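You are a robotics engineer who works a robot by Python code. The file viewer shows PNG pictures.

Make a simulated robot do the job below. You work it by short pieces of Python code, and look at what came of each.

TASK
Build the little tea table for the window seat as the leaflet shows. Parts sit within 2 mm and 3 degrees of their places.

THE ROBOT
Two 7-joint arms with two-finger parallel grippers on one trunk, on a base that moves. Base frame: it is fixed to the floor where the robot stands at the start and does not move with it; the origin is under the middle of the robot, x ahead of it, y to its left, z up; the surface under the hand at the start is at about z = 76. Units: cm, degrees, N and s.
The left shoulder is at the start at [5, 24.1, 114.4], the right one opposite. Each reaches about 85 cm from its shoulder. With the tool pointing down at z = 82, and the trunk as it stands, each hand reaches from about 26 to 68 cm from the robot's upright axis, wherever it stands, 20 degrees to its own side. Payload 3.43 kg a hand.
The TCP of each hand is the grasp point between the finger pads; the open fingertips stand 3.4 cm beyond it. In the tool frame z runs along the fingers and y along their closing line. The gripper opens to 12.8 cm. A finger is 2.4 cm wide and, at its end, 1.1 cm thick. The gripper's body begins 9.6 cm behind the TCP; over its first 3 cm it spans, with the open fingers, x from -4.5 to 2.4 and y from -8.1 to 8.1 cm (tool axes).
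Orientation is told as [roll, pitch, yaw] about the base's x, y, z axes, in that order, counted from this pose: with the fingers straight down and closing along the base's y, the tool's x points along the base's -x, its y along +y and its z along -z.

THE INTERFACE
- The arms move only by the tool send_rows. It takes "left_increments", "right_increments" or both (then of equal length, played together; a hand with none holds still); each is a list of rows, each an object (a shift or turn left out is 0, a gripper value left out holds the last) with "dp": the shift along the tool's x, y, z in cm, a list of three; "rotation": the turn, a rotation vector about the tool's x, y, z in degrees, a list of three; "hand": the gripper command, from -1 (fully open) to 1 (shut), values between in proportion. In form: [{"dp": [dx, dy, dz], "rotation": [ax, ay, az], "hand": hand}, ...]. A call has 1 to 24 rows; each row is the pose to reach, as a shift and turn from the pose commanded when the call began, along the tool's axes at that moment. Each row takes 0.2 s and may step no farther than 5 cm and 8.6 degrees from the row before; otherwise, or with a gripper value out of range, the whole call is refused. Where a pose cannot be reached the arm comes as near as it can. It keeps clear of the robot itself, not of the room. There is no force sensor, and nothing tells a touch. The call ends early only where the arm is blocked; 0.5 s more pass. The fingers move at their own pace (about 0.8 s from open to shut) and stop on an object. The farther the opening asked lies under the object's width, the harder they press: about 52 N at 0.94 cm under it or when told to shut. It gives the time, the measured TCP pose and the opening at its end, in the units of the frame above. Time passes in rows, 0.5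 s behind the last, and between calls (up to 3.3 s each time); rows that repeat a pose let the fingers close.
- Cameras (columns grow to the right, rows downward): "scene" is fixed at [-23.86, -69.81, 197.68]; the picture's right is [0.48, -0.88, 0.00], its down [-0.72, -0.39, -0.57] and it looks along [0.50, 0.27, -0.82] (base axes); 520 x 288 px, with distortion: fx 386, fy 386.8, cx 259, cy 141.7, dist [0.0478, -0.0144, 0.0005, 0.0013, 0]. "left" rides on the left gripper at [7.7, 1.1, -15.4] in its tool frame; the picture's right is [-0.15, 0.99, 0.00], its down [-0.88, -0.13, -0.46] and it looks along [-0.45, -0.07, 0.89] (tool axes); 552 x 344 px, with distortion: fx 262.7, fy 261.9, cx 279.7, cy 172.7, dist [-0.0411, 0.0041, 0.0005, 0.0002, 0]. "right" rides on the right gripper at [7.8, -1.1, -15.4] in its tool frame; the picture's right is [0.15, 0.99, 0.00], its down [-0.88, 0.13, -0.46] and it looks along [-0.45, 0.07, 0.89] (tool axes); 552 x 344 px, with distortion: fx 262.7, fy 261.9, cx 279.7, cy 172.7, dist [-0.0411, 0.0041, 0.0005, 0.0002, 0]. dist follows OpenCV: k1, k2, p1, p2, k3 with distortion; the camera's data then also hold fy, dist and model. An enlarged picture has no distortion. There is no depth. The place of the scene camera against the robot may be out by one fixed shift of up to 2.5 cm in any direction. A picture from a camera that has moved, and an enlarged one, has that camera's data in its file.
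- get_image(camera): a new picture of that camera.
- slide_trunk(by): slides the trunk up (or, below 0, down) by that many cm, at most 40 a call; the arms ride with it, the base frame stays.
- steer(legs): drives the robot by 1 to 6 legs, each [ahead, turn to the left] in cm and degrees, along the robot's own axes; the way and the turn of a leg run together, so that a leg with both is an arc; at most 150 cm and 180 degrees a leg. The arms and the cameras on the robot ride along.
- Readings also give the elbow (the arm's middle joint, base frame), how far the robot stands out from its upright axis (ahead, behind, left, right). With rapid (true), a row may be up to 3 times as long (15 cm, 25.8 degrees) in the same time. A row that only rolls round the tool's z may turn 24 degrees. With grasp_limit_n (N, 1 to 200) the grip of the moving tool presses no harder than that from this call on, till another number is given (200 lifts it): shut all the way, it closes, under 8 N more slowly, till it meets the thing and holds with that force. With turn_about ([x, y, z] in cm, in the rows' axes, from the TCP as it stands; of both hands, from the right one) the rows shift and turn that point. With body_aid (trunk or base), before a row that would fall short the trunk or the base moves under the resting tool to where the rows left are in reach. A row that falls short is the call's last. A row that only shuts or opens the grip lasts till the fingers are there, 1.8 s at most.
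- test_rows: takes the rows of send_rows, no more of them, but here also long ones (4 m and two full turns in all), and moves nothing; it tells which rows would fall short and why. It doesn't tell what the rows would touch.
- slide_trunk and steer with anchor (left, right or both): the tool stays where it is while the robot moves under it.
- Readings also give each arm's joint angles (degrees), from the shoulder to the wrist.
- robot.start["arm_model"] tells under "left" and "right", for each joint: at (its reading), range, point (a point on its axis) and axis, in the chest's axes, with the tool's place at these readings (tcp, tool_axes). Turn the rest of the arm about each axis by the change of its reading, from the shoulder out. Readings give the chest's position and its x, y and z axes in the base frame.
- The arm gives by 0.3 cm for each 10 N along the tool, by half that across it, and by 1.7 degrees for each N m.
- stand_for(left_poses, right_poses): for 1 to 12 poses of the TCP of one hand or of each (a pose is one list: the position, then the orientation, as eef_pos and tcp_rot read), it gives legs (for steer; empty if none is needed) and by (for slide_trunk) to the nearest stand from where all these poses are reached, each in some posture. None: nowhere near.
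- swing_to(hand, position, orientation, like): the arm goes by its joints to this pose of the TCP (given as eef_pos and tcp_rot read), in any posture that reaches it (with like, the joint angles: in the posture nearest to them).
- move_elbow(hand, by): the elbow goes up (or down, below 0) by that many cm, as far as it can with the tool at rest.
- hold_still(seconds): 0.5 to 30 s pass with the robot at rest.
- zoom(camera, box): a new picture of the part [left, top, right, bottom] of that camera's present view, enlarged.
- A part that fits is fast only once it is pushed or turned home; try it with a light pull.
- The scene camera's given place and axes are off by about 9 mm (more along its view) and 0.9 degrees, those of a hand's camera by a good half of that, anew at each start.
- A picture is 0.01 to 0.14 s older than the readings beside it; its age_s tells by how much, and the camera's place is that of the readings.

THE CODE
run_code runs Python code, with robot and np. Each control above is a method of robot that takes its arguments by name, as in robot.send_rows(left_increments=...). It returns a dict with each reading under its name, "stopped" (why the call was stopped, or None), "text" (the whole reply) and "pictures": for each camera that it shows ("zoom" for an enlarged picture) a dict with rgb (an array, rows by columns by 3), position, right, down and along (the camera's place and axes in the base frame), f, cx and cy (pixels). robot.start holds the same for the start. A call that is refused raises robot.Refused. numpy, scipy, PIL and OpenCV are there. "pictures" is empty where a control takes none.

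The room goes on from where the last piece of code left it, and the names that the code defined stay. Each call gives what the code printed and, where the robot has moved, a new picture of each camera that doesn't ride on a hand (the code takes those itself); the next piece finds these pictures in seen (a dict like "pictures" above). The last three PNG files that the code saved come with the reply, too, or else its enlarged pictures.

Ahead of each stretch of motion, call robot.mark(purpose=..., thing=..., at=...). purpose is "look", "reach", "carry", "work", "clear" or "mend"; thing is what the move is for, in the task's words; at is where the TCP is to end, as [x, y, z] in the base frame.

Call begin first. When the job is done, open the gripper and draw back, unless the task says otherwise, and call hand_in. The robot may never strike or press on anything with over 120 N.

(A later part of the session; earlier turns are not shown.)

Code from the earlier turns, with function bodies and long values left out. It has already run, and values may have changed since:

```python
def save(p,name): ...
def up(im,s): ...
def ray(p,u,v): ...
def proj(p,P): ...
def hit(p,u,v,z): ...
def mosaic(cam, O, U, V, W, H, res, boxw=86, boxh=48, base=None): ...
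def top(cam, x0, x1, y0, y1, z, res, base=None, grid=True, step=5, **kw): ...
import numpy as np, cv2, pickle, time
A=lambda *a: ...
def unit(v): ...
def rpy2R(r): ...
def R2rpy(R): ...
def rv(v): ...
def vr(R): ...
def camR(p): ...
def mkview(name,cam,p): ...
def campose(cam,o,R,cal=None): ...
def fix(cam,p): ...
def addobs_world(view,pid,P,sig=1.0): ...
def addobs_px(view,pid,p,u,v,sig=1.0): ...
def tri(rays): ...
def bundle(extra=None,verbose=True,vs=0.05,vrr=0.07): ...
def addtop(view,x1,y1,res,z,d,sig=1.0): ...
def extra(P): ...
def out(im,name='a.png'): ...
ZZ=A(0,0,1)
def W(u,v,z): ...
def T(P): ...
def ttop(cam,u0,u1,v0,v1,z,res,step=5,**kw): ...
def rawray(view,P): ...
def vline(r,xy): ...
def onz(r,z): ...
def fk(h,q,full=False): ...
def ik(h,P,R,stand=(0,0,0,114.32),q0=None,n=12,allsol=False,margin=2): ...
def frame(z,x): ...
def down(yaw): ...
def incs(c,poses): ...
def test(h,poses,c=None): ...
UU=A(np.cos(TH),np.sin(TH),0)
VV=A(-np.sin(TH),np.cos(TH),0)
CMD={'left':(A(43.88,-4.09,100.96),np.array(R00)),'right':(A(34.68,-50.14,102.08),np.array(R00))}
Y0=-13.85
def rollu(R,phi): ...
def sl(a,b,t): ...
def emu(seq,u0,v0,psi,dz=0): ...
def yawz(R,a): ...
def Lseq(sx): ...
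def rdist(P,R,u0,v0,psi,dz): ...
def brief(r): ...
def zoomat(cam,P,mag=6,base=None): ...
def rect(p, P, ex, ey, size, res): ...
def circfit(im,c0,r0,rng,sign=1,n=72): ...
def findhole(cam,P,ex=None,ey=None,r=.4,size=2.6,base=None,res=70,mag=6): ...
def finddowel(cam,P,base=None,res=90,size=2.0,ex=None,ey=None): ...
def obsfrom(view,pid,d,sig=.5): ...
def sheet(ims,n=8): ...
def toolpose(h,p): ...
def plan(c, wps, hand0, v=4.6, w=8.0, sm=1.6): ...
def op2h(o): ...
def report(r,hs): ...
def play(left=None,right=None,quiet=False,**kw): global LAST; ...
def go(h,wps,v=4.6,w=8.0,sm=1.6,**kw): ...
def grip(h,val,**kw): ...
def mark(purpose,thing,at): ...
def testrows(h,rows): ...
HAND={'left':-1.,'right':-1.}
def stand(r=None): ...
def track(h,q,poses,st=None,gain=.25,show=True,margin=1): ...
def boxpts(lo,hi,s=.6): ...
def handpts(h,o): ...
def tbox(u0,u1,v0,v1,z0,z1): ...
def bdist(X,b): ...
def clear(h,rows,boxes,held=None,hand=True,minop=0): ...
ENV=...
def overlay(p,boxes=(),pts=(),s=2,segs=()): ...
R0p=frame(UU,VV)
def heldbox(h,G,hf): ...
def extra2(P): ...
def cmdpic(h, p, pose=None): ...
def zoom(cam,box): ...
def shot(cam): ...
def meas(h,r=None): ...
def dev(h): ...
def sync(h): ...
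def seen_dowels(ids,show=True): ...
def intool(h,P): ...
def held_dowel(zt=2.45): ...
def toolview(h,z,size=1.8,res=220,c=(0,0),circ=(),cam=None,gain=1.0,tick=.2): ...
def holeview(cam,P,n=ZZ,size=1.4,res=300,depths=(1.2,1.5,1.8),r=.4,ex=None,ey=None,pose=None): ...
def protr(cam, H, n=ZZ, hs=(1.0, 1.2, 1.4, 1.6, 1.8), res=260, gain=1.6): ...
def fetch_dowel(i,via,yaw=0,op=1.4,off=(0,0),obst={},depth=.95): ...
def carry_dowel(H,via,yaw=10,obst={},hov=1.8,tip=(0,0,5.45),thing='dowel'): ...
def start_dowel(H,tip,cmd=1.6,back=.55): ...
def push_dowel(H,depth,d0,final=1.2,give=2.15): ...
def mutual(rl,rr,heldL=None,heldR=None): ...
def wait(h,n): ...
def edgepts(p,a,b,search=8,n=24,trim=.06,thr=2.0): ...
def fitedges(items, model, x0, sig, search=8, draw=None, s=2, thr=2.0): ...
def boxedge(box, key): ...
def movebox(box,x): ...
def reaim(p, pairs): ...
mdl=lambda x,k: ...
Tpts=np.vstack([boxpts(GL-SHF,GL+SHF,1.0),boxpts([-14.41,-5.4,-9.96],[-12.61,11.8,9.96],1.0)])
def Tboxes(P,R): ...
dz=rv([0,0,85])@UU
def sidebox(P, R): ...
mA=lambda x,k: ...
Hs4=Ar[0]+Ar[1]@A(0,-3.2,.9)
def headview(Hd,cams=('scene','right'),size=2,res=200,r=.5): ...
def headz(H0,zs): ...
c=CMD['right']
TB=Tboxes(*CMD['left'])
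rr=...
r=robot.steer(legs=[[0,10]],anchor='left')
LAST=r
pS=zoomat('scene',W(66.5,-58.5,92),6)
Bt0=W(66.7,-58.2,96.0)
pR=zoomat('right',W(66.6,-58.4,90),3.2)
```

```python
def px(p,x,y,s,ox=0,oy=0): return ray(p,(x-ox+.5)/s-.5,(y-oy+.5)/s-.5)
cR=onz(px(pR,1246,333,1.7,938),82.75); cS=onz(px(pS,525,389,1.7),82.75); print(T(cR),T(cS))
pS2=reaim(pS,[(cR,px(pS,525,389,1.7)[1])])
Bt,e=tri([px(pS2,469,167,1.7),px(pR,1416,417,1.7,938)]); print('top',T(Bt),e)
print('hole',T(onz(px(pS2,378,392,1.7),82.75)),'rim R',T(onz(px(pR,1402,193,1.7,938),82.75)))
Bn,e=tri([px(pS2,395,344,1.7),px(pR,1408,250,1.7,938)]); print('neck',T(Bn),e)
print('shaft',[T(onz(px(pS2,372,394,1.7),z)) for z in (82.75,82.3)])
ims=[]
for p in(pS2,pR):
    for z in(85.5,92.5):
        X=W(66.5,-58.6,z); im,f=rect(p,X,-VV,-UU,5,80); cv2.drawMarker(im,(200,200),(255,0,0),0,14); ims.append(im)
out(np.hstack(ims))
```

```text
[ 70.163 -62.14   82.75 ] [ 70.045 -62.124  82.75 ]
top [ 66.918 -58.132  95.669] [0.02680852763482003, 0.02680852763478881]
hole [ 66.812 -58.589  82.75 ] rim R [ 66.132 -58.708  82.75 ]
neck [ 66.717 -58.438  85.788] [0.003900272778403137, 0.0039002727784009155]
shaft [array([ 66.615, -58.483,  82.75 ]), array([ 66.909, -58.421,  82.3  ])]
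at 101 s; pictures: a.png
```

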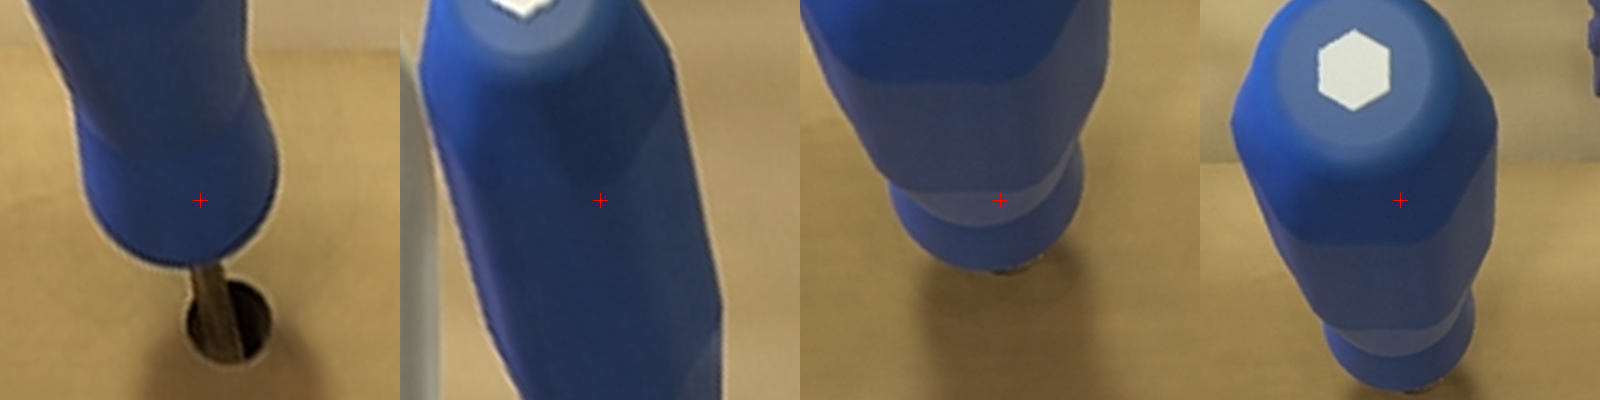

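```python
axb=unit(Bt-W(66.7,-58.52,82.75)); Rb_=frame(-axb,down(Y0+30)[:,0]); Pb=Bt-axb*6
rr=plan(CMD['right'],[(Bt+axb*4.2,sl(CMD['right'][1],Rb_,.6),op2h(4.4),2),(Bt+axb*1.5,Rb_,None,2),(Pb,None,None,2)],HAND['right'])
print(testrows('right',rr)); play(right=rr); dev('right')
a=zoomat('right',W(66.7,-58.5,86),3)['rgb']
grip('right',1); dev('right')
out(up(np.hstack([a,zoomat('right',W(66.7,-58.5,86),3)['rgb']]),1.4))
```

```text
every row is in reach
right T [ 66.77 -58.3   89.6 ] err(uvz) [-0.05  0.01 -0.07] rot [ 0.2  0.1 -0. ] open 4.44 q [81, 54, -89, 42, 90, -83, -31]
right dev [ 0.02 -0.05 -0.09] [ 0.19  0.09 -0.12]
right T [ 66.77 -58.35  89.55] err(uvz) [-0.05 -0.04 -0.12] rot [ 0.1  0.2 -0. ] open 2.7 q [81, 53, -89, 41, 90, -83, -31]
right dev [ 0.02 -0.1  -0.14] [ 0.16  0.16 -0.12]
at 104 s; pictures: scene, a.png
```

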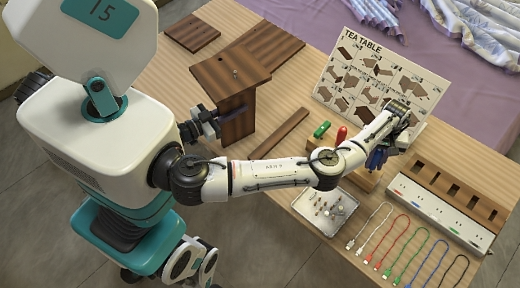

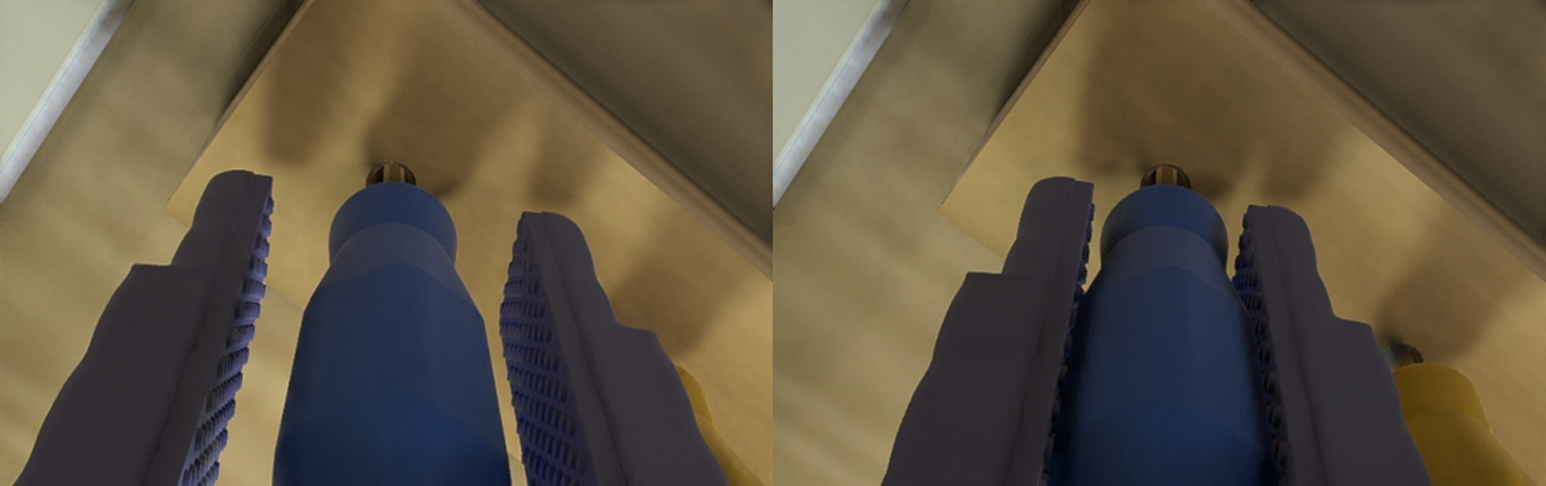

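```python
drvpts=np.vstack([boxpts([-1.5,-1.5,-6],[1.5,1.5,5],.8),boxpts([-.25,-.25,5],[.25,.25,13.3],.5)])
ENV2={k:v for k,v in ENV.items() if k not in('drivers',)}; ENV2['drivers2']=tbox(64.9,68.4,-53.5,-43.3,82,95.3)
c=CMD['right']; Phov=Hs4+ZZ*(3+2+13.2)
wr=[(Pb+axb*9,None,None,2.2),(W(62,-50,110),down(Y0+55)),(W(54,-30,127),down(Y0+110)),(Phov+ZZ*1,down(Y0+180)),(Phov,down(Y0+200),None,1.5)]
rr=plan(c,wr,1); print(len(rr),clear('right',rr[4:],dict(ENV2,**TB),drvpts),testrows('right',rr))
print(test('right',[(x[0],x[1]) for x in rr[3::4]]+[(Phov,down(Y0+200))]+[(Phov-ZZ*2.5,down(Y0+215-a)) for a in range(0,331,30)]))
track('right',LAST['right_joint angles'],rr[4::5]+[rr[-1]]);
```

```text
27 {'rack': (3.16, 0), 'drivers2': (0.56, 2), 'sh': (6.96, 22), 'A': (5.16, 22)} every row is in reach
right hand would fall short: row 8, 9 (row 8: joint 3, 5, 7 at its end (1 is at the shoulder); short by 0.2 cm and 15.0 degrees; another posture of the arm reaches the last pose; with body_aid the robot looks for a place from which the rows are in reach)
[ 67 -57  99] [ 92  56 -88  48  87 -94 -30] elb [ 24 -49   1] 
[ 60 -44 115] [ 109   58  -85   77   95 -113  -39] elb [ 22 -49   6] 
[ 54 -30 127] [ 131   40  -98   76  118 -114  -59] elb [ 24 -42  16] ERR 0.5
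[ 52 -20 128] [ 130   27  -94   73  121 -113  -88] elb [ 27 -36  18] 
[ 50 -13 128] [ 127   17  -89   68  121 -113 -121] elb [ 29 -31  18] 
[ 50 -13 127] [ 126   17  -88   69  120 -113 -130] elb [ 29 -31  18]
at 104 s; pictures: scene
```

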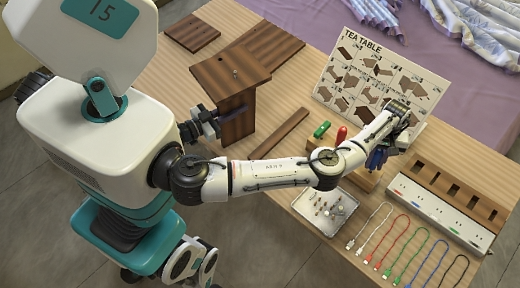

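```python
wr=[(Pb+axb*12,None,None,2.5),(W(62,-49,112),down(Y0+55)),(W(54,-30,126),down(Y0+110)),(Phov+ZZ*.8,down(Y0+175)),(Phov,down(Y0+185),None,1.5)]
rr=plan(c,wr,1); print(len(rr),clear('right',rr[3:],dict(ENV2,**TB),drvpts),testrows('right',rr))
mark('carry','hex screwdriver',Phov-ZZ*2.3); r=play(right=rr); dev('right'); print([l for l in r['text'].split('\n') if 'allow' in l])
out(up(zoomat('right',Hs4+ZZ*4)['rgb'],2),'a.png'); out(up(zoomat('scene',Hs4+ZZ*5)['rgb'],2),'b.png')
```

```text
26 {'rack': (1.46, 0), 'drivers2': (0.49, 3), 'sh': (6.96, 22), 'A': (5.15, 17)} every row is in reach
right T [ 50.1  -13.   127.23] err(uvz) [ 0.08 -0.07  0.  ] rot [ 0.2 -0.1  0.2] open 2.7 q [130, 17, -94, 69, 124, -110, -118]
right dev [ 0.03 -0.01  0.03] [ 0.2  -0.01  0.1 ]
["right joints allow a turn about the tool's z of: [310.0, -50.0]"]
at 110 s; pictures: scene, a.png, b.png
```

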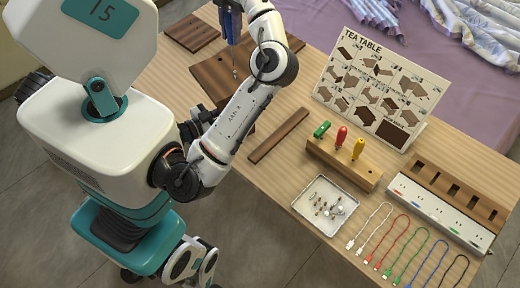

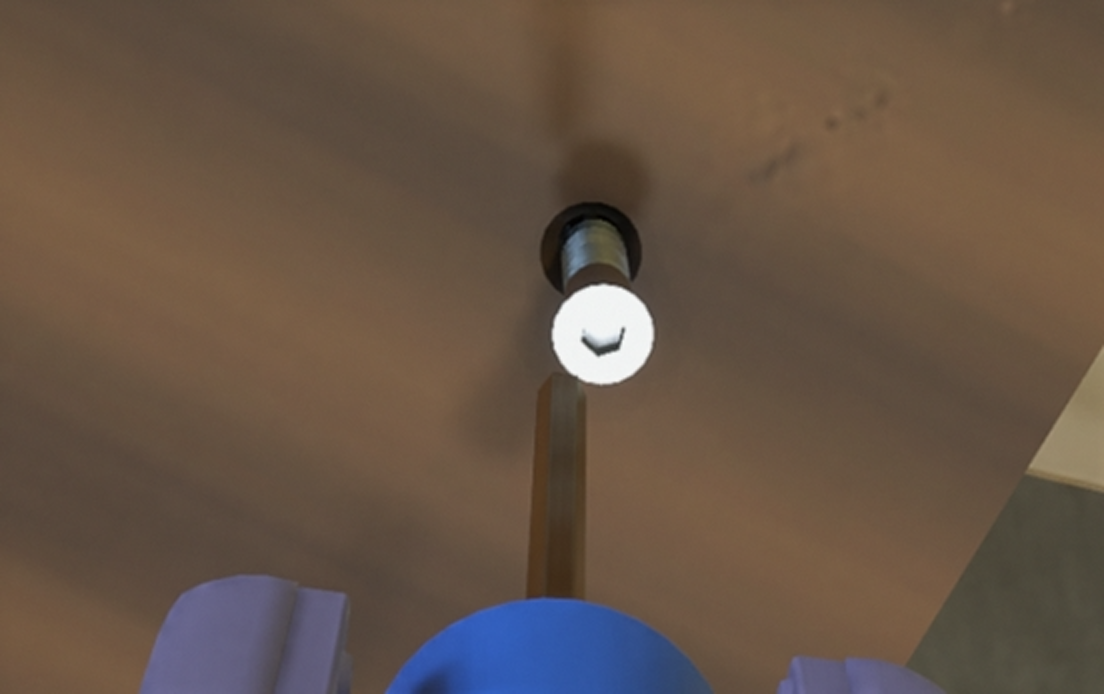

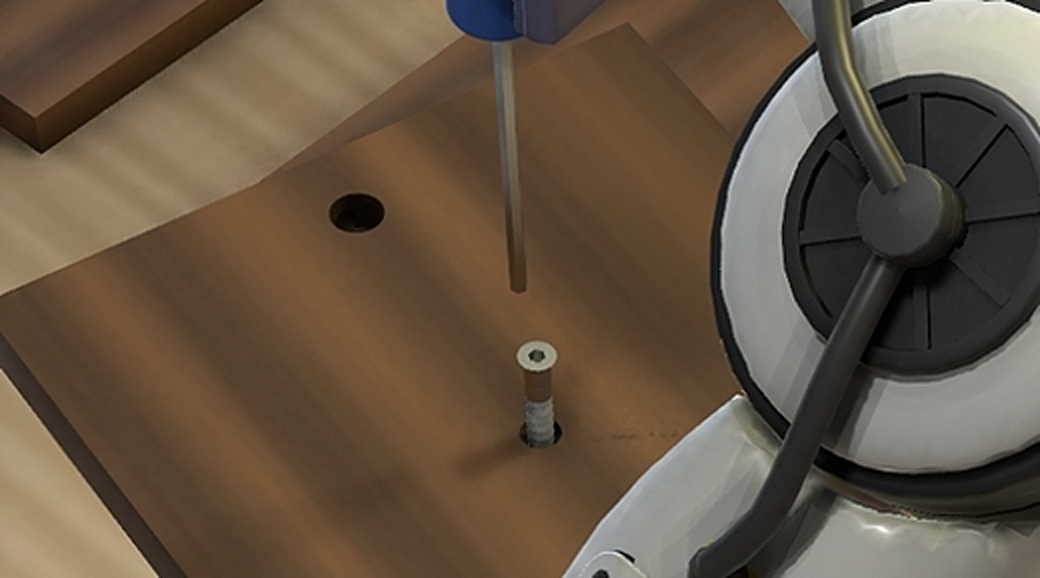

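```python
pR=zoomat('right',Hs4+ZZ*4); pS=zoomat('scene',Hs4+ZZ*5)
Hh=onz(px(pR,591,250,2),109.05); pS2=reaim(pS,[(Hh,px(pS,541,432,2)[1])])
Hd,e=tri([px(pR,603,334,2),px(pS2,537,356,2)]); print('hole',T(Hh),'head',T(Hd),e)
Tp,e=tri([px(pR,562,394,2),px(pS2,517,287,2)]); print('tip',T(Tp),e,intool('right',Tp))
# shaft axis from two planes
def shaftaxis(lines):
    ns=[unit(np.cross(a[1],b[1])) for a,b in lines]; return unit(np.cross(*ns))
ax=shaftaxis([(px(pR,562,394,2),px(pR,556,590,2)),(px(pS2,517,287,2),px(pS2,501.5,45,2))]); ax*=np.sign(-ax[2]); print('axis in tool',CMD['right'][1].T@ax)
def tv(p,X,size=1.4,res=280,g=1):
    R=CMD['right'][1]; im,f=rect(p,X,R[:,1],-R[:,0],size,res); n=im.shape[0]; im=(255*(im/255.)**g).astype(np.uint8); cv2.drawMarker(im,(n//2,n//2),(255,0,0),0,10); return im
out(np.hstack([tv(pR,Hd,g=3),tv(pS2,Hd),tv(pR,Tp,g=.6),tv(pS2,Tp,g=.7)]))
```

```text
hole [ 50.089 -13.304 109.05 ] head [ 49.987 -13.439 111.945] [0.003534644993438344, 0.00353464499343834]
tip [ 49.895 -13.025 114.117] [0.028441538927660815, 0.028441538927657703] [-0.132  0.084 13.11 ]
axis in tool [-0.012  0.006  1.   ]
at 110 s; pictures: a.png
```

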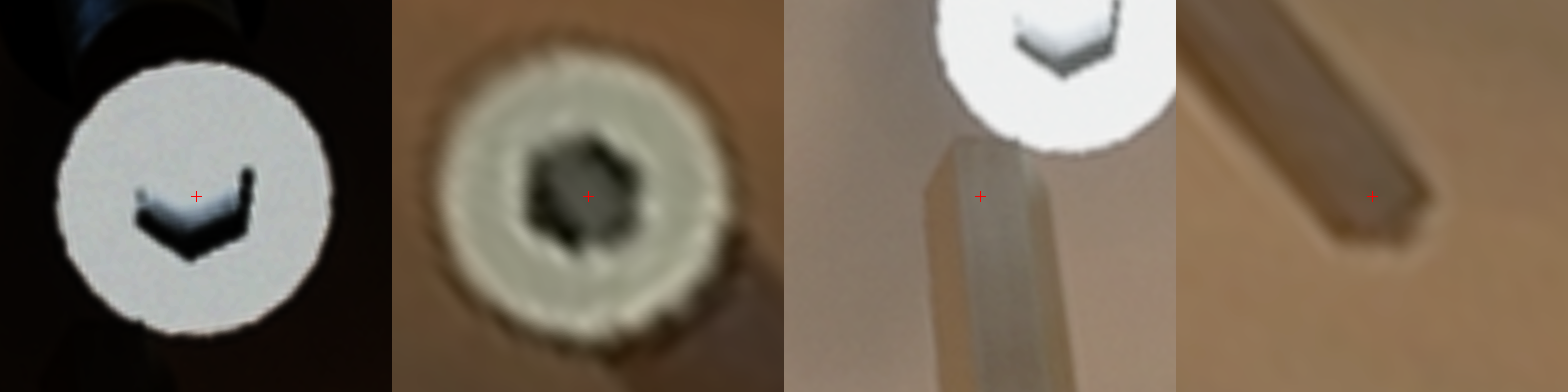

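```python
TIP=A(-.117,.109,13.11); AX=unit([-.012,.006,1])
def drvpose(tip,xdir_R,axis=-ZZ):
    # tool pose with the driver's axis along `axis`, near the given orientation
    R=xdir_R; a=R@AX; w=np.cross(a,axis); R=rv(np.degrees(w))@R; return (A(tip)-R@TIP,R)
Rk0=CMD['right'][1]@rv([0,0,-27.8])
P,R=drvpose(Hd+ZZ*.3,Rk0)
mark('work','screw',P-ZZ*.6)
go('right',[(P+ZZ*.5,R,None,1),(P,None,None,.5)],sm=1,w=7); dev('right')
def looktip(head,g=1):
    P,R=CMD['right']; tp=P+R@TIP; pR=zoomat('right',head); pS=zoomat('scene',head)
    ims=[]
    for p in(pR,pS):
        im,f=rect(p,head,-VV,-UU,2.4,180); n=im.shape[0]; im=(255*(im/255.)**g).astype(np.uint8); cv2.circle(im,(n//2,n//2),int(.5*180),(0,255,0),1)
        o=p['position']; q=o+(tp-o)*(head[2]-o[2])/(tp[2]-o[2])-head; cv2.drawMarker(im,(int(n/2-q@VV*180),int(n/2-q@UU*180)),(255,0,0),0,10); ims.append(im)
    return np.hstack(ims)
out(looktip(Hd))
```

```text
right T [ 49.97 -13.62 125.45] err(uvz) [ 0.04 -0.19  0.09] rot [-0.   0.1  0.1] open 2.7 q [128, 20, -94, 75, 123, -107, -143]
right dev [-0.05 -0.16  0.08] [-0.01  0.16 -0.03]
at 112 s; pictures: scene, a.png
```

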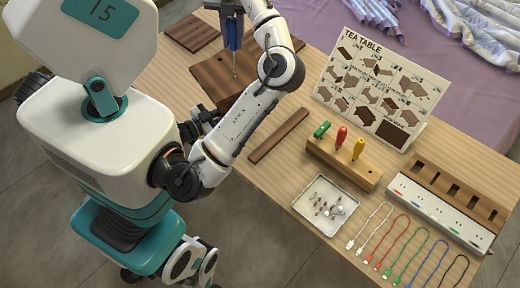

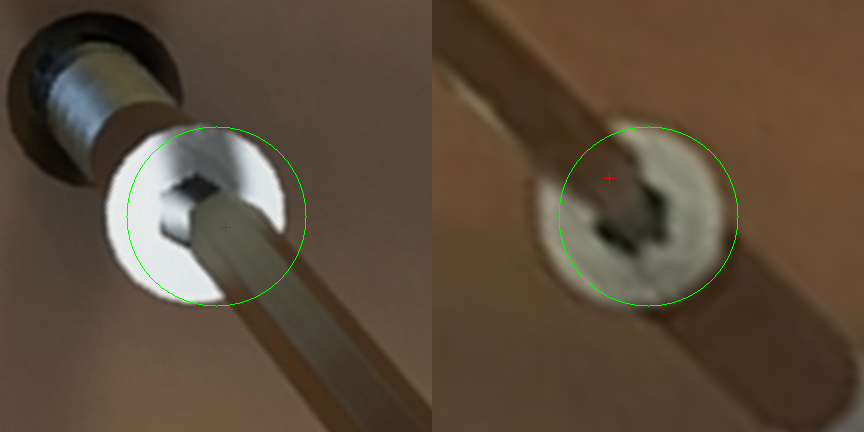

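```python
d0=dev('right'); c=CMD['right']; P1=c[0]+W(-.01,.09,0)
go('right',[(P1-ZZ*.15,None,None,.3),(P1-ZZ*.95,None,None,.3)],sm=1); d=dev('right'); print('give',d[2]-d0[2])
out(looktip(Hd+W(0,.1,0)))
```

```text
right dev [-0.05 -0.16  0.08] [-0.01  0.16 -0.03]
right T [ 50.02 -13.65 124.82] err(uvz) [ 0.1  -0.31  0.41] rot [ 0.1  0.1 -0. ] open 2.7 q [128, 20, -94, 76, 123, -106, -143]
right dev [ 0.05 -0.22  0.4 ] [ 0.1   0.1  -0.14]
give 0.3167261024796346
at 114 s; pictures: scene, a.png
```

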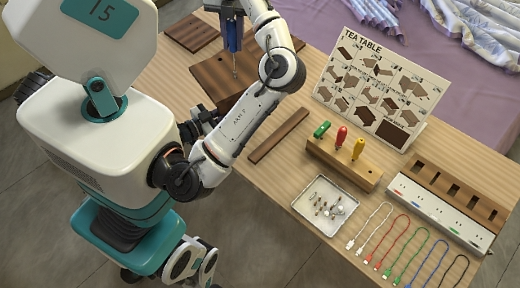

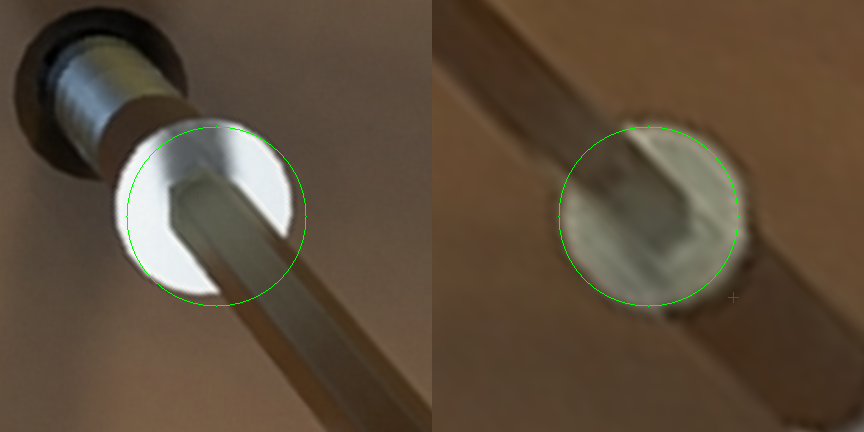

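```python
def roll(h,ang,about,shift=(0,0,0),step=22,**kw):
    # roll about the tool's z through `about` (tool frame); shift in world axes
    global LAST
    P,R=CMD[h]; n=int(np.ceil(abs(ang)/step))+1; w=np.ones(n); w[0]=w[-1]=.5; s=np.cumsum(w)/w.sum(); dp=R.T@A(shift)
    rows=[{'dp':[float(a) for a in dp*k],'rotation':[0.,0.,float(ang*k)]} for k in s]
    r=robot.send_rows(**{h+'_increments':rows},turn_about=[float(a) for a in about],**kw); LAST=r
    R2=R@rv([0,0,ang]); CMD[h]=(P+R@A(about)+A(shift)-R2@A(about),R2)
    if r['stopped']: print('STOPPED',r['stopped']); report(r,[h]); raise RuntimeError('stopped')
    return r
try:
    r=roll('right',300,TIP,W(.05,.08,-.26)); print('with shift ok')
except robot.Refused as e:
    print('refused',e); r=roll('right',300,TIP)
report(r,['right']); d=dev('right'); dev('left')
out(looktip(Hd+W(0,.1,-.2)))
```

```text
with shift ok
right T [ 49.7  -13.4  124.71] err(uvz) [-0.12 -0.09  0.57] rot [ 0.2 -0.1  0.3] open 2.7 q [144, 16, -120, 77, 141, -94, 146]
right dev [-0.06 -0.13  0.48] [ 0.11 -0.1   0.32]
left dev [0.01 0.05 0.31] [ 0.89 -0.48 -0.11]
at 118 s; pictures: scene, a.png
```

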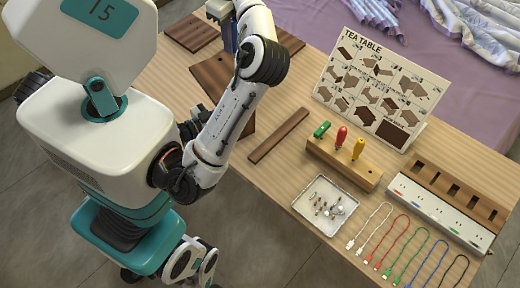

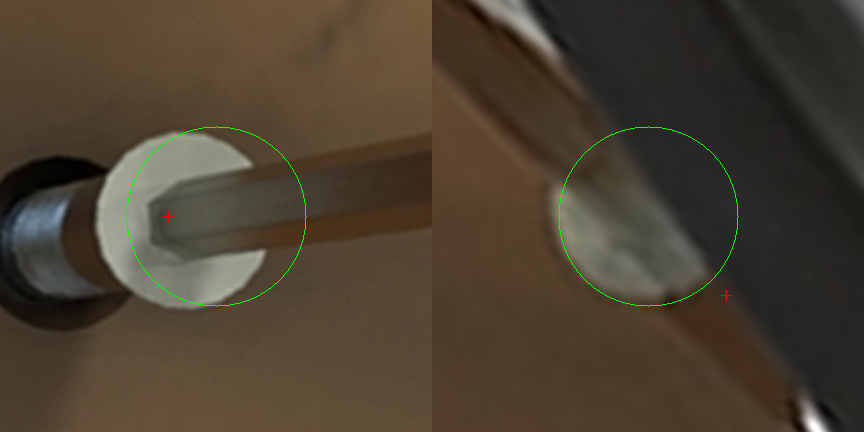

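```python
def rowsroll(h,seq,about,**kw):
    # seq: list of (shift world, angle) cumulative
    global LAST
    P,R=CMD[h]; rows=[{'dp':[float(a) for a in R.T@A(s)],'rotation':[0.,0.,float(a_)]} for s,a_ in seq]
    r=robot.send_rows(**{h+'_increments':rows},turn_about=[float(a) for a in about],**kw); LAST=r
    R2=R@rv([0,0,seq[-1][1]]); CMD[h]=(P+R@A(about)+A(seq[-1][0])-R2@A(about),R2)
    if r['stopped']: print('STOPPED',r['stopped']); report(r,[h]); raise RuntimeError('stopped')
    return r
def ramp(ang,step=23):
    n=int(np.ceil(abs(ang)/step))+1; w=np.ones(n); w[0]=w[-1]=.5; return np.cumsum(w)/w.sum()
def unwind(lift,ang=300,side=(0,0,0)):
    L=ZZ*lift; return rowsroll('right',[(L*.5,0),(L,0),(L,0)]+[(L+A(side)*k,-ang*k) for k in ramp(ang)],TIP)
def findhead(Hguess,r=.49):
    p=zoomat('right',Hguess); im,f=rect(p,Hguess,-VV,-UU,2.4,120); g=im.astype(np.float32).sum(2); k=int(r*120*1.2); yy,xx=np.mgrid[-k:k+1,-k:k+1]; rr=np.hypot(xx,yy)/(r*120)
    a=(rr>.8)&(rr<1); b=(rr>=1)&(rr<1.2); K=(a/a.sum()-b/b.sum()).astype(np.float32); s=cv2.filter2D(g,-1,K); s[:k]=s[-k:]=-1e9; s[:,:k]=s[:,-k:]=-1e9; y,x=np.unravel_index(s.argmax(),s.shape)
    c,rad,e=circfit(im,(x,y),r*120,5,-1); im=im.copy(); cv2.circle(im,(int(c[0]*16),int(c[1]*16)),int(rad*16),(0,255,0),1,cv2.LINE_AA,4)
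    return f(*c),rad/120,e,im
unwind(1.05); d0=dev('right')
tp=CMD['right'][0]+CMD['right'][1]@TIP; print('tip',T(tp))
H,rad,e,im=findhead(Hd+W(0,.1,-.2)); print(T(H),rad,e)
out(looktip(H))
```

```text
right dev [-0.01 -0.11  0.03] [ 0.07  0.2  -0.18]
tip [ 50.027 -13.269 112.085]
[ 50.115 -13.181 111.745] 0.49500004650307244 0.3282362004225199
at 122 s; pictures: scene, a.png
```

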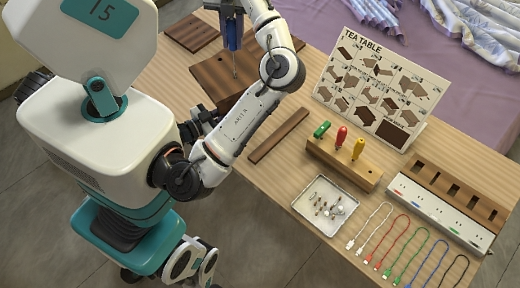

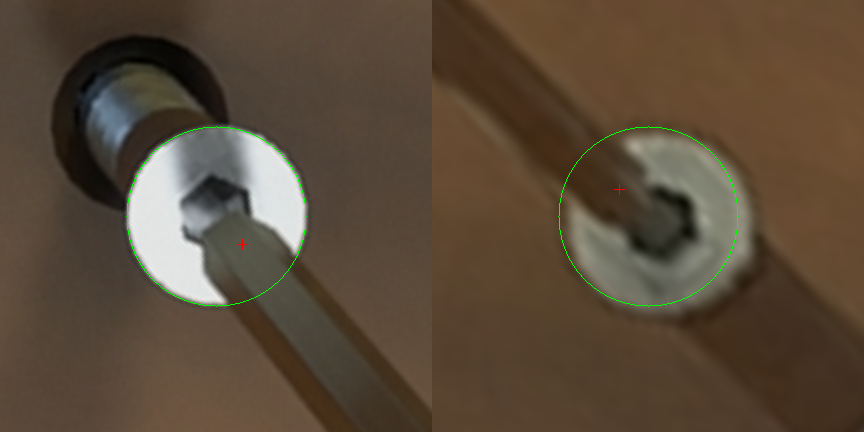

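```python
SC=dict(z0=124.80,h0=111.95,head=111.78,adv=.24,H=H.copy(),log=[])
def stroke(ang=300,pre=.33,back=True):
    hz=SC['head']; Hg=SC['H'].copy(); Hg[2]=hz
    H,rad,e,im=findhead(Hg); P,R=CMD['right']; tp=P+R@TIP; lat=(H-tp)*A(1,1,0)
    assert abs(rad-.495)<.025 and e<.8 and np.linalg.norm(lat)<.35,(rad,e,lat)
    SC['H']=H; dn=tp[2]-(hz-.28-pre); adv=SC['adv']*ang/300
    seq=[(lat-ZZ*.05,0),(lat-ZZ*dn*.45,0),(lat-ZZ*dn*.85,0),(lat-ZZ*dn,0)]+[(lat-ZZ*(dn+adv*k),ang*k) for k in ramp(ang)]
    r=rowsroll('right',seq,TIP); Pm,Rm=meas('right'); new=SC['h0']-(SC['z0']-Pm[2]); tw=vr(CMD['right'][1].T@Rm)[2]
    print('lat',np.round(T(lat)[:2],2),'head',round(new,2),'above',round(new-SC.get('surf',109.03),2),'sank',round(hz-new,2),'give',round(Pm[2]-CMD['right'][0][2],2),'twist',round(tw,1),'open',r['right_opening'],'q7',r['right_joint angles'][6])
    SC['head']=.6*new+.4*(hz-adv); SC['log'].append((ang,new,tw)); SC['tw']=tw
    if back:
        tp=CMD['right'][0]+CMD['right'][1]@TIP; unwind(SC['head']+.3-tp[2],ang,-lat*.5)
    return im
ims=[stroke() for i in range(2)]
Hg=SC['H'].copy(); Hg[2]=SC['head']; out(looktip(Hg))
```

```text
lat [0.1  0.09] head 111.5 above 2.47 sank 0.28 give 0.31 twist -0.3 open 2.7 q7 146.0
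lat [-0.02  0.02] head 111.28 above 2.25 sank 0.24 give 0.35 twist -1.0 open 2.7 q7 145.1
at 138 s; pictures: scene, a.png
```

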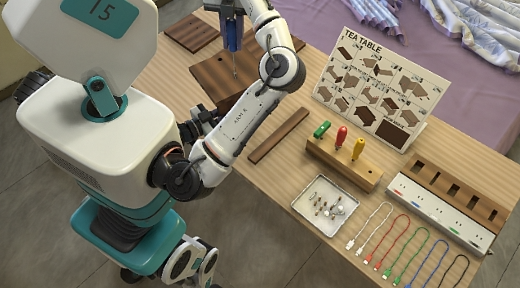

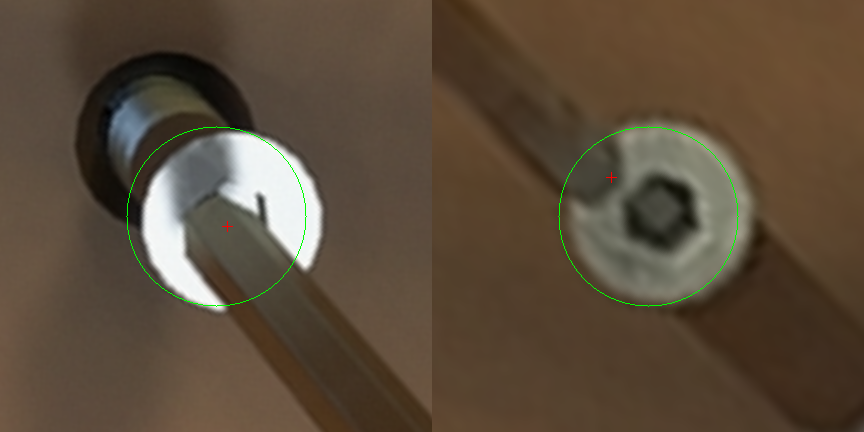

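```python
SC['adv']=.25
for i in range(4):
    stroke()
    if abs(SC['tw'])>3 or LAST['right_opening']>2.8: break
Hg=SC['H'].copy(); Hg[2]=SC['head']; out(looktip(Hg)); dev('left')
```

```text
lat [-0.04 -0.08] head 111.08 above 2.05 sank 0.2 give 0.4 twist -0.6 open 2.7 q7 145.7
lat [ 0.07 -0.01] head 110.86 above 1.83 sank 0.2 give 0.4 twist -1.0 open 2.7 q7 145.2
lat [0.01 0.01] head 110.66 above 1.63 sank 0.18 give 0.42 twist -1.4 open 2.7 q7 145.9
lat [-0.04  0.03] head 110.51 above 1.48 sank 0.12 give 0.48 twist -1.3 open 2.7 q7 146.0
left dev [-0.08 -0.09  0.31] [ 0.68 -0.4   0.17]
at 171 s; pictures: scene, a.png
```

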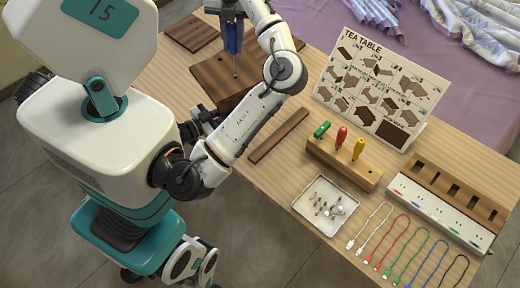

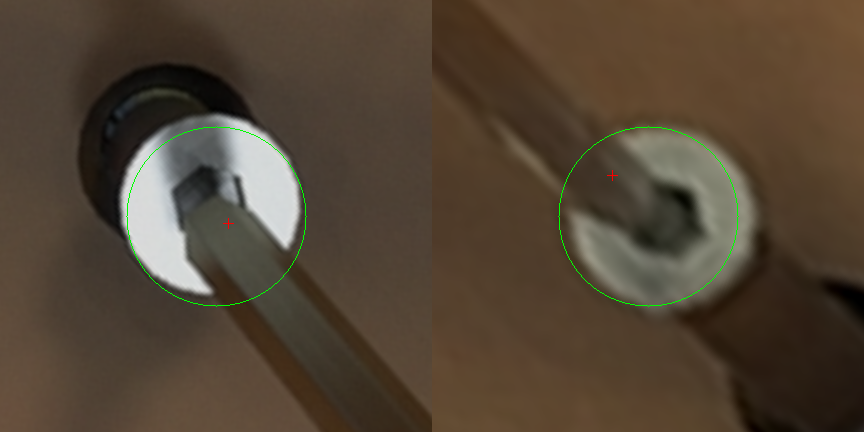

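```python
SC['adv']=.208; SC['head']=110.5
for i in range(5):
    stroke()
    if abs(SC['tw'])>3.2 or LAST['right_opening']>2.8: break
Hg=SC['H'].copy(); Hg[2]=SC['head']; out(looktip(Hg)); dev('left')
```

```text
lat [0.06 0.06] head 110.25 above 1.22 sank 0.25 give 0.31 twist -1.4 open 2.7 q7 146.3
lat [0.   0.02] head 109.93 above 0.9 sank 0.34 give 0.22 twist -1.2 open 2.7 q7 146.7
lat [-0.01  0.09] head 109.69 above 0.66 sank 0.29 give 0.27 twist -2.1 open 2.7 q7 146.2
lat [-0.02 -0.05] head 109.53 above 0.5 sank 0.2 give 0.36 twist -2.1 open 2.7 q7 146.3
lat [ 0.01 -0.08] head 109.28 above 0.25 sank 0.24 give 0.31 twist -1.8 open 2.7 q7 146.1
left dev [-0.03  0.02  0.36] [ 0.94 -0.51  0.28]
at 213 s; pictures: scene, a.png
```

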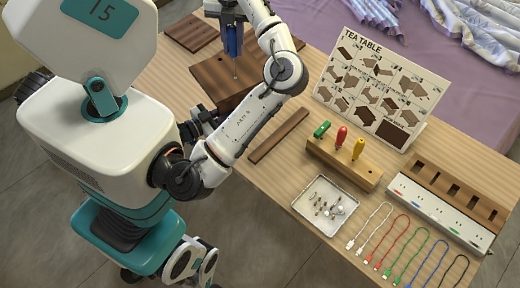

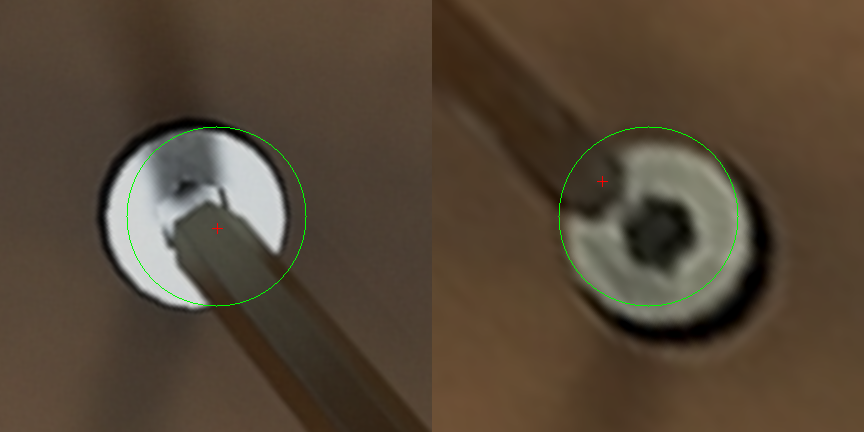

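```python
SC['head']=109.22
im=stroke(90,back=False)
def more(ang,adv=.25):
    r=rowsroll('right',[(-ZZ*adv*ang/300*k,ang*k) for k in ramp(ang,15)],TIP); Pm,Rm=meas('right'); tw=vr(CMD['right'][1].T@Rm)[2]; Pl,Rl=meas('left')
    print('z',round(SC['h0']-(SC['z0']-Pm[2])-SC.get('surf',109.03),2),'twist',round(tw,1),'open',r['right_opening'],'q7',r['right_joint angles'][6],'left yaw',round(vr(Rl@CMD['left'][1].T)[2],2),'lopen',r['left_opening']); return tw
def headpic(H):
    ims=[]
    for cam in('right','scene'):
        im,f=rect(zoomat(cam,H),H,-VV,-UU,2.0,180); ims.append(im)
    return np.hstack(ims)
Hg=SC['H'].copy(); Hg[2]=109.05; ims=[headpic(Hg)]
for i in range(2):
    if abs(SC['tw'])>3.2: break
    SC['tw']=more(30); ims.append(headpic(Hg))
out(sheet(ims,2))
```

```text
lat [-0.02  0.06] head 109.1 above 0.07 sank 0.12 give 0.29 twist -1.8 open 2.7 q7 -56.6
z 0.14 twist -1.9 open 2.7 q7 -28.8 left yaw -1.33 lopen 1.77
z 0.07 twist -1.8 open 2.7 q7 -1.8 left yaw -1.33 lopen 1.77
at 218 s; pictures: scene, a.png
```

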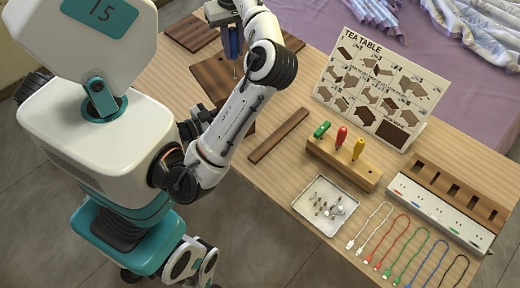

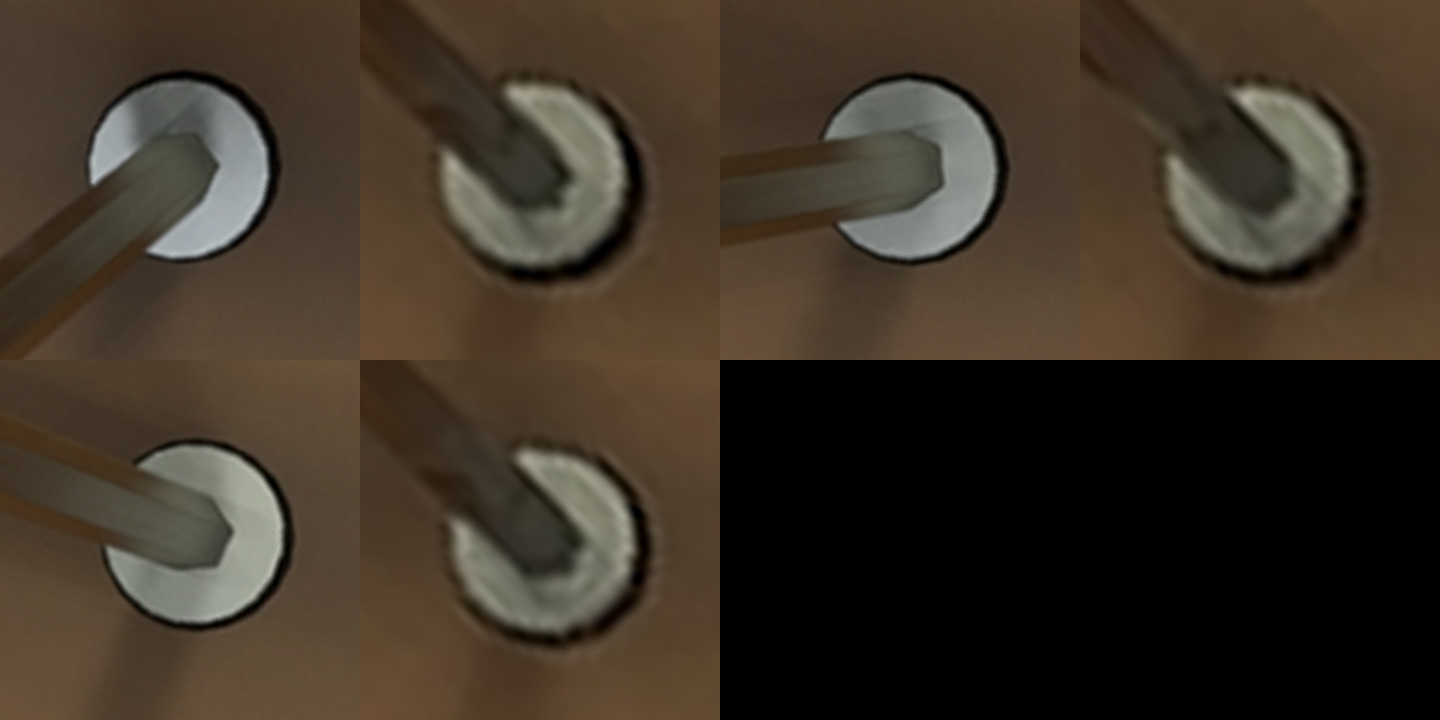

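```python
ims=[]
for i in range(4):
    SC['tw']=more(25); ims.append(headpic(Hg))
    if abs(SC['tw'])>2.6 or LAST['right_opening']>2.75: break
out(sheet(ims,2))
```

```text
z 0.07 twist -1.8 open 2.7 q7 22.6 left yaw -1.45 lopen 1.77
z 0.05 twist -1.9 open 2.7 q7 46.5 left yaw -1.56 lopen 1.77
z -0.02 twist -2.6 open 2.71 q7 71.6 left yaw -1.99 lopen 1.77
z -0.09 twist -2.0 open 3.08 q7 97.6 left yaw -1.69 lopen 1.77
at 222 s; pictures: scene, a.png
```

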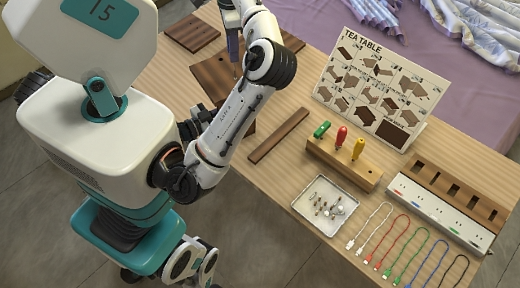

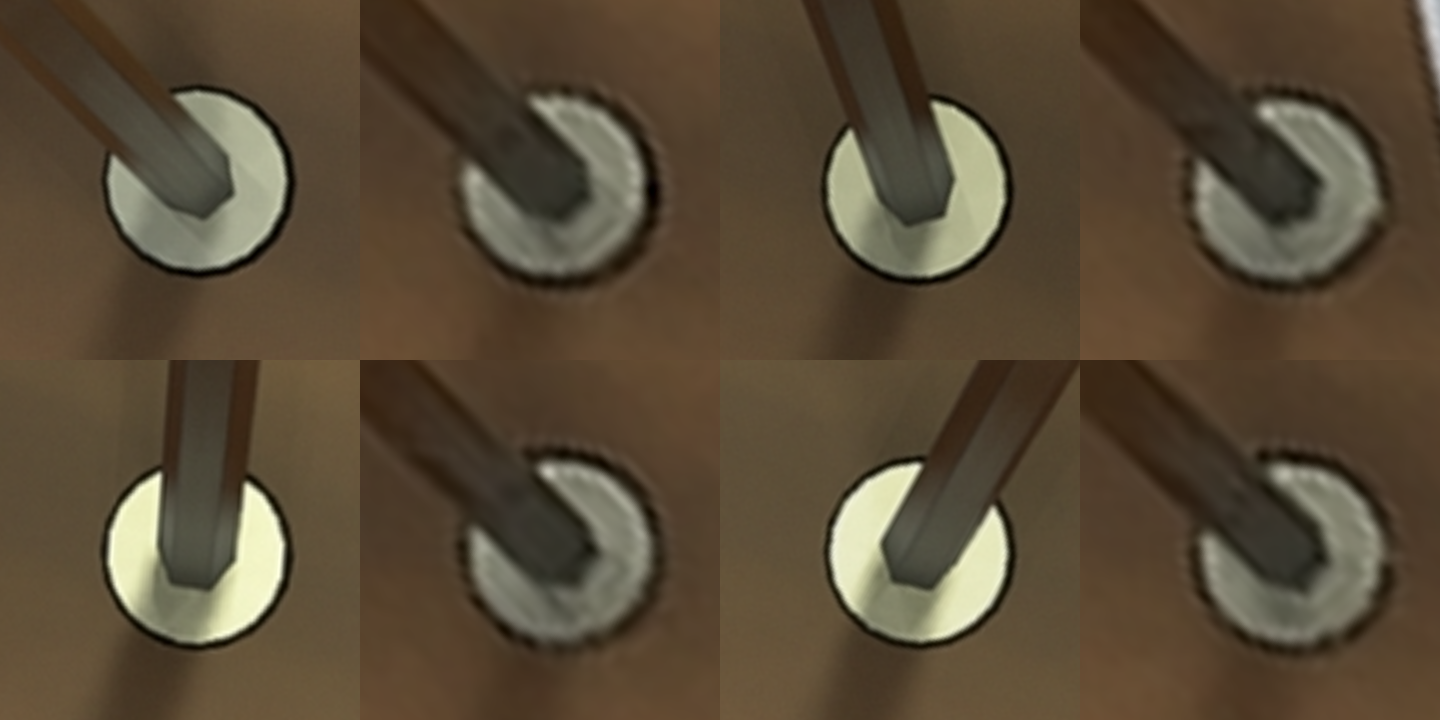

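```python
mark('clear','screw',CMD['right'][0]+ZZ*3)
r=rowsroll('right',[(ZZ*.05,-12),(ZZ*.15,-23),(ZZ*.3,-25),(ZZ*.9,-25),(ZZ*2,-25)],TIP); report(r,['right']); dev('right'); dl=dev('left')
P,R=CMD['right']; out(np.hstack([toolview('right',13.11,size=2,res=180,circ=[(TIP[0],TIP[1],.23)],gain=1.6),headpic(Hg)]))
HB=W(66.72,-58.65,82.75); Pr,Rr=drvpose(HB+ZZ*1.2,down(Y0+30))
rr=plan(CMD['right'],[(W(53,-28,126),sl(R,Rr,.3)),(W(62,-50,114),sl(R,Rr,.8)),(Pr+ZZ*5,Rr),(Pr,None,None,2)],1)
print(len(rr),clear('right',rr,dict(ENV2,**TB),drvpts),testrows('right',rr))
Rs5=yawz(rollu(R0p,90),-10); P5=W(52,-6.5,75.95+1.8+12.61)
c=CMD['left']
wl=[(c[0]+ZZ*4,None,None,2),(W(51,-9,100),yawz(rollu(R0p,-40),-13)),(W(52,-7,100),yawz(rollu(R0p,30),-11)),(W(52,-6.5,97),yawz(rollu(R0p,75),-10)),(P5+ZZ*2,Rs5),(P5-ZZ*.3,None,None,.8)]
rl=wait('left',7)+plan(c,wl,1,v=4,w=7.8)
print(len(rl),clear('left',rl[9:-3],ENV,Tpts),testrows('left',rl),mutual(rl,rr,Tpts,drvpts),mutual(rl[3:],rr[3:],Tpts,drvpts))
```

```text
right T [ 49.72 -13.51 123.6 ] err(uvz) [-0.13 -0.12  0.08] rot [-0.   0.   0.1] open 2.85 q [138, 19, -112, 79, 135, -96, 76]
right dev [-0.08 -0.11  0.  ] [ 0.04  0.01 -0.  ]
left dev [0.09 0.07 0.37] [ 0.85 -0.39  0.27]
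17 {'table': (7.78, 16), 'rack': (0.93, 16), 'drivers2': (0.96, 11), 'sh': (3.52, 0), 'A': (1.69, 0)} every row is in reach
37 {'table': (1.4, 24), 'rail': (1.27, 24), 'top': (5.89, 24)} every row is in reach (np.float64(1.7), 0) (np.float64(7.8), 0)
at 223 s; pictures: scene, a.png
```

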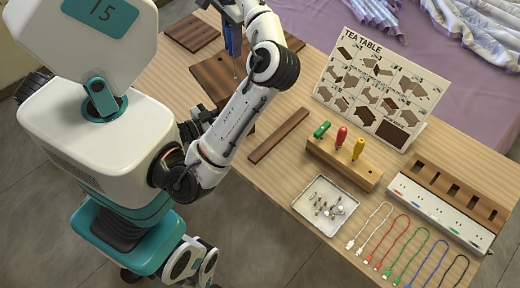

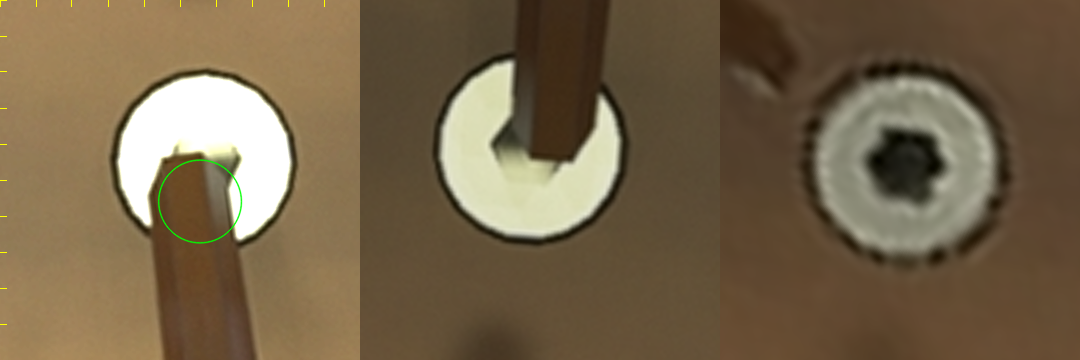

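```python
TIP=A(-.09,.07,13.11)
CMD['left']=(CMD['left'][0]+W(0,0,.05),rv(W(.85,-.35,.2))@CMD['left'][1]); c=CMD['left']
wl=[(c[0]+ZZ*4,None,None,2),(W(51,-9,100),yawz(rollu(R0p,-40),-13)),(W(52,-7,101),yawz(rollu(R0p,30),-11)),(W(52,-6.5,98.5),yawz(rollu(R0p,70),-10)),(P5+ZZ*3,Rs5),(P5+ZZ*.6,None,None,1.2)]
rl=wait('left',6)+plan(c,wl,1,v=4,w=7.8)
Pr,Rr=drvpose(HB+ZZ*1.2,down(Y0+30))
rr=plan(CMD['right'],[(W(53,-28,126),sl(R,Rr,.3)),(W(62,-52,116),sl(R,Rr,.8)),(Pr+ZZ*7,Rr),(Pr,None,None,2)],1)
print(len(rl),clear('left',rl[9:-3],ENV,Tpts),mutual(rl[3:],rr[3:],Tpts,drvpts),clear('right',rr,ENV2,drvpts))
mark('carry','hex screwdriver',Pr-ZZ*7); play(left=rl,right=rr); dl=dev('left'); dev('right')
d=findhole('right',HB,r=.52,size=2.6); print(T(d['P']),d['r'],d['e']); out(np.hstack([cv2.resize(d['im'],(360,360)),toolview('right',13.11,size=2,res=180,circ=[(TIP[0],TIP[1],.23)],gain=1.6)]))
```

```text
35 {'table': (3.19, 22), 'rail': (2.33, 22), 'top': (6.46, 22)} (np.float64(7.7), 0) {'table': (7.78, 17), 'rack': (0.93, 17), 'drivers2': (2.15, 11)}
left T [51.94 -6.58 91.23] err(uvz) [-0.06 -0.08  0.27] rot [-0.1  0.2 -0.3] open 1.77 q [59, 19, -116, 105, -45, -82, -67]
right T [ 66.79 -58.62  97.14] err(uvz) [ 0.02 -0.01  0.08] rot [-0.1  0.3  0.3] open 2.85 q [104, 53, -120, 44, 109, -83, -32]
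left dev [-0.   -0.08  0.27] [-0.07  0.22 -0.3 ]
right dev [0.1  0.02 0.04] [-0.06  0.27  0.12]
[ 66.725 -58.613  82.75 ] 0.5429783691558713 0.27403961848430924
at 232 s; pictures: scene, a.png
```

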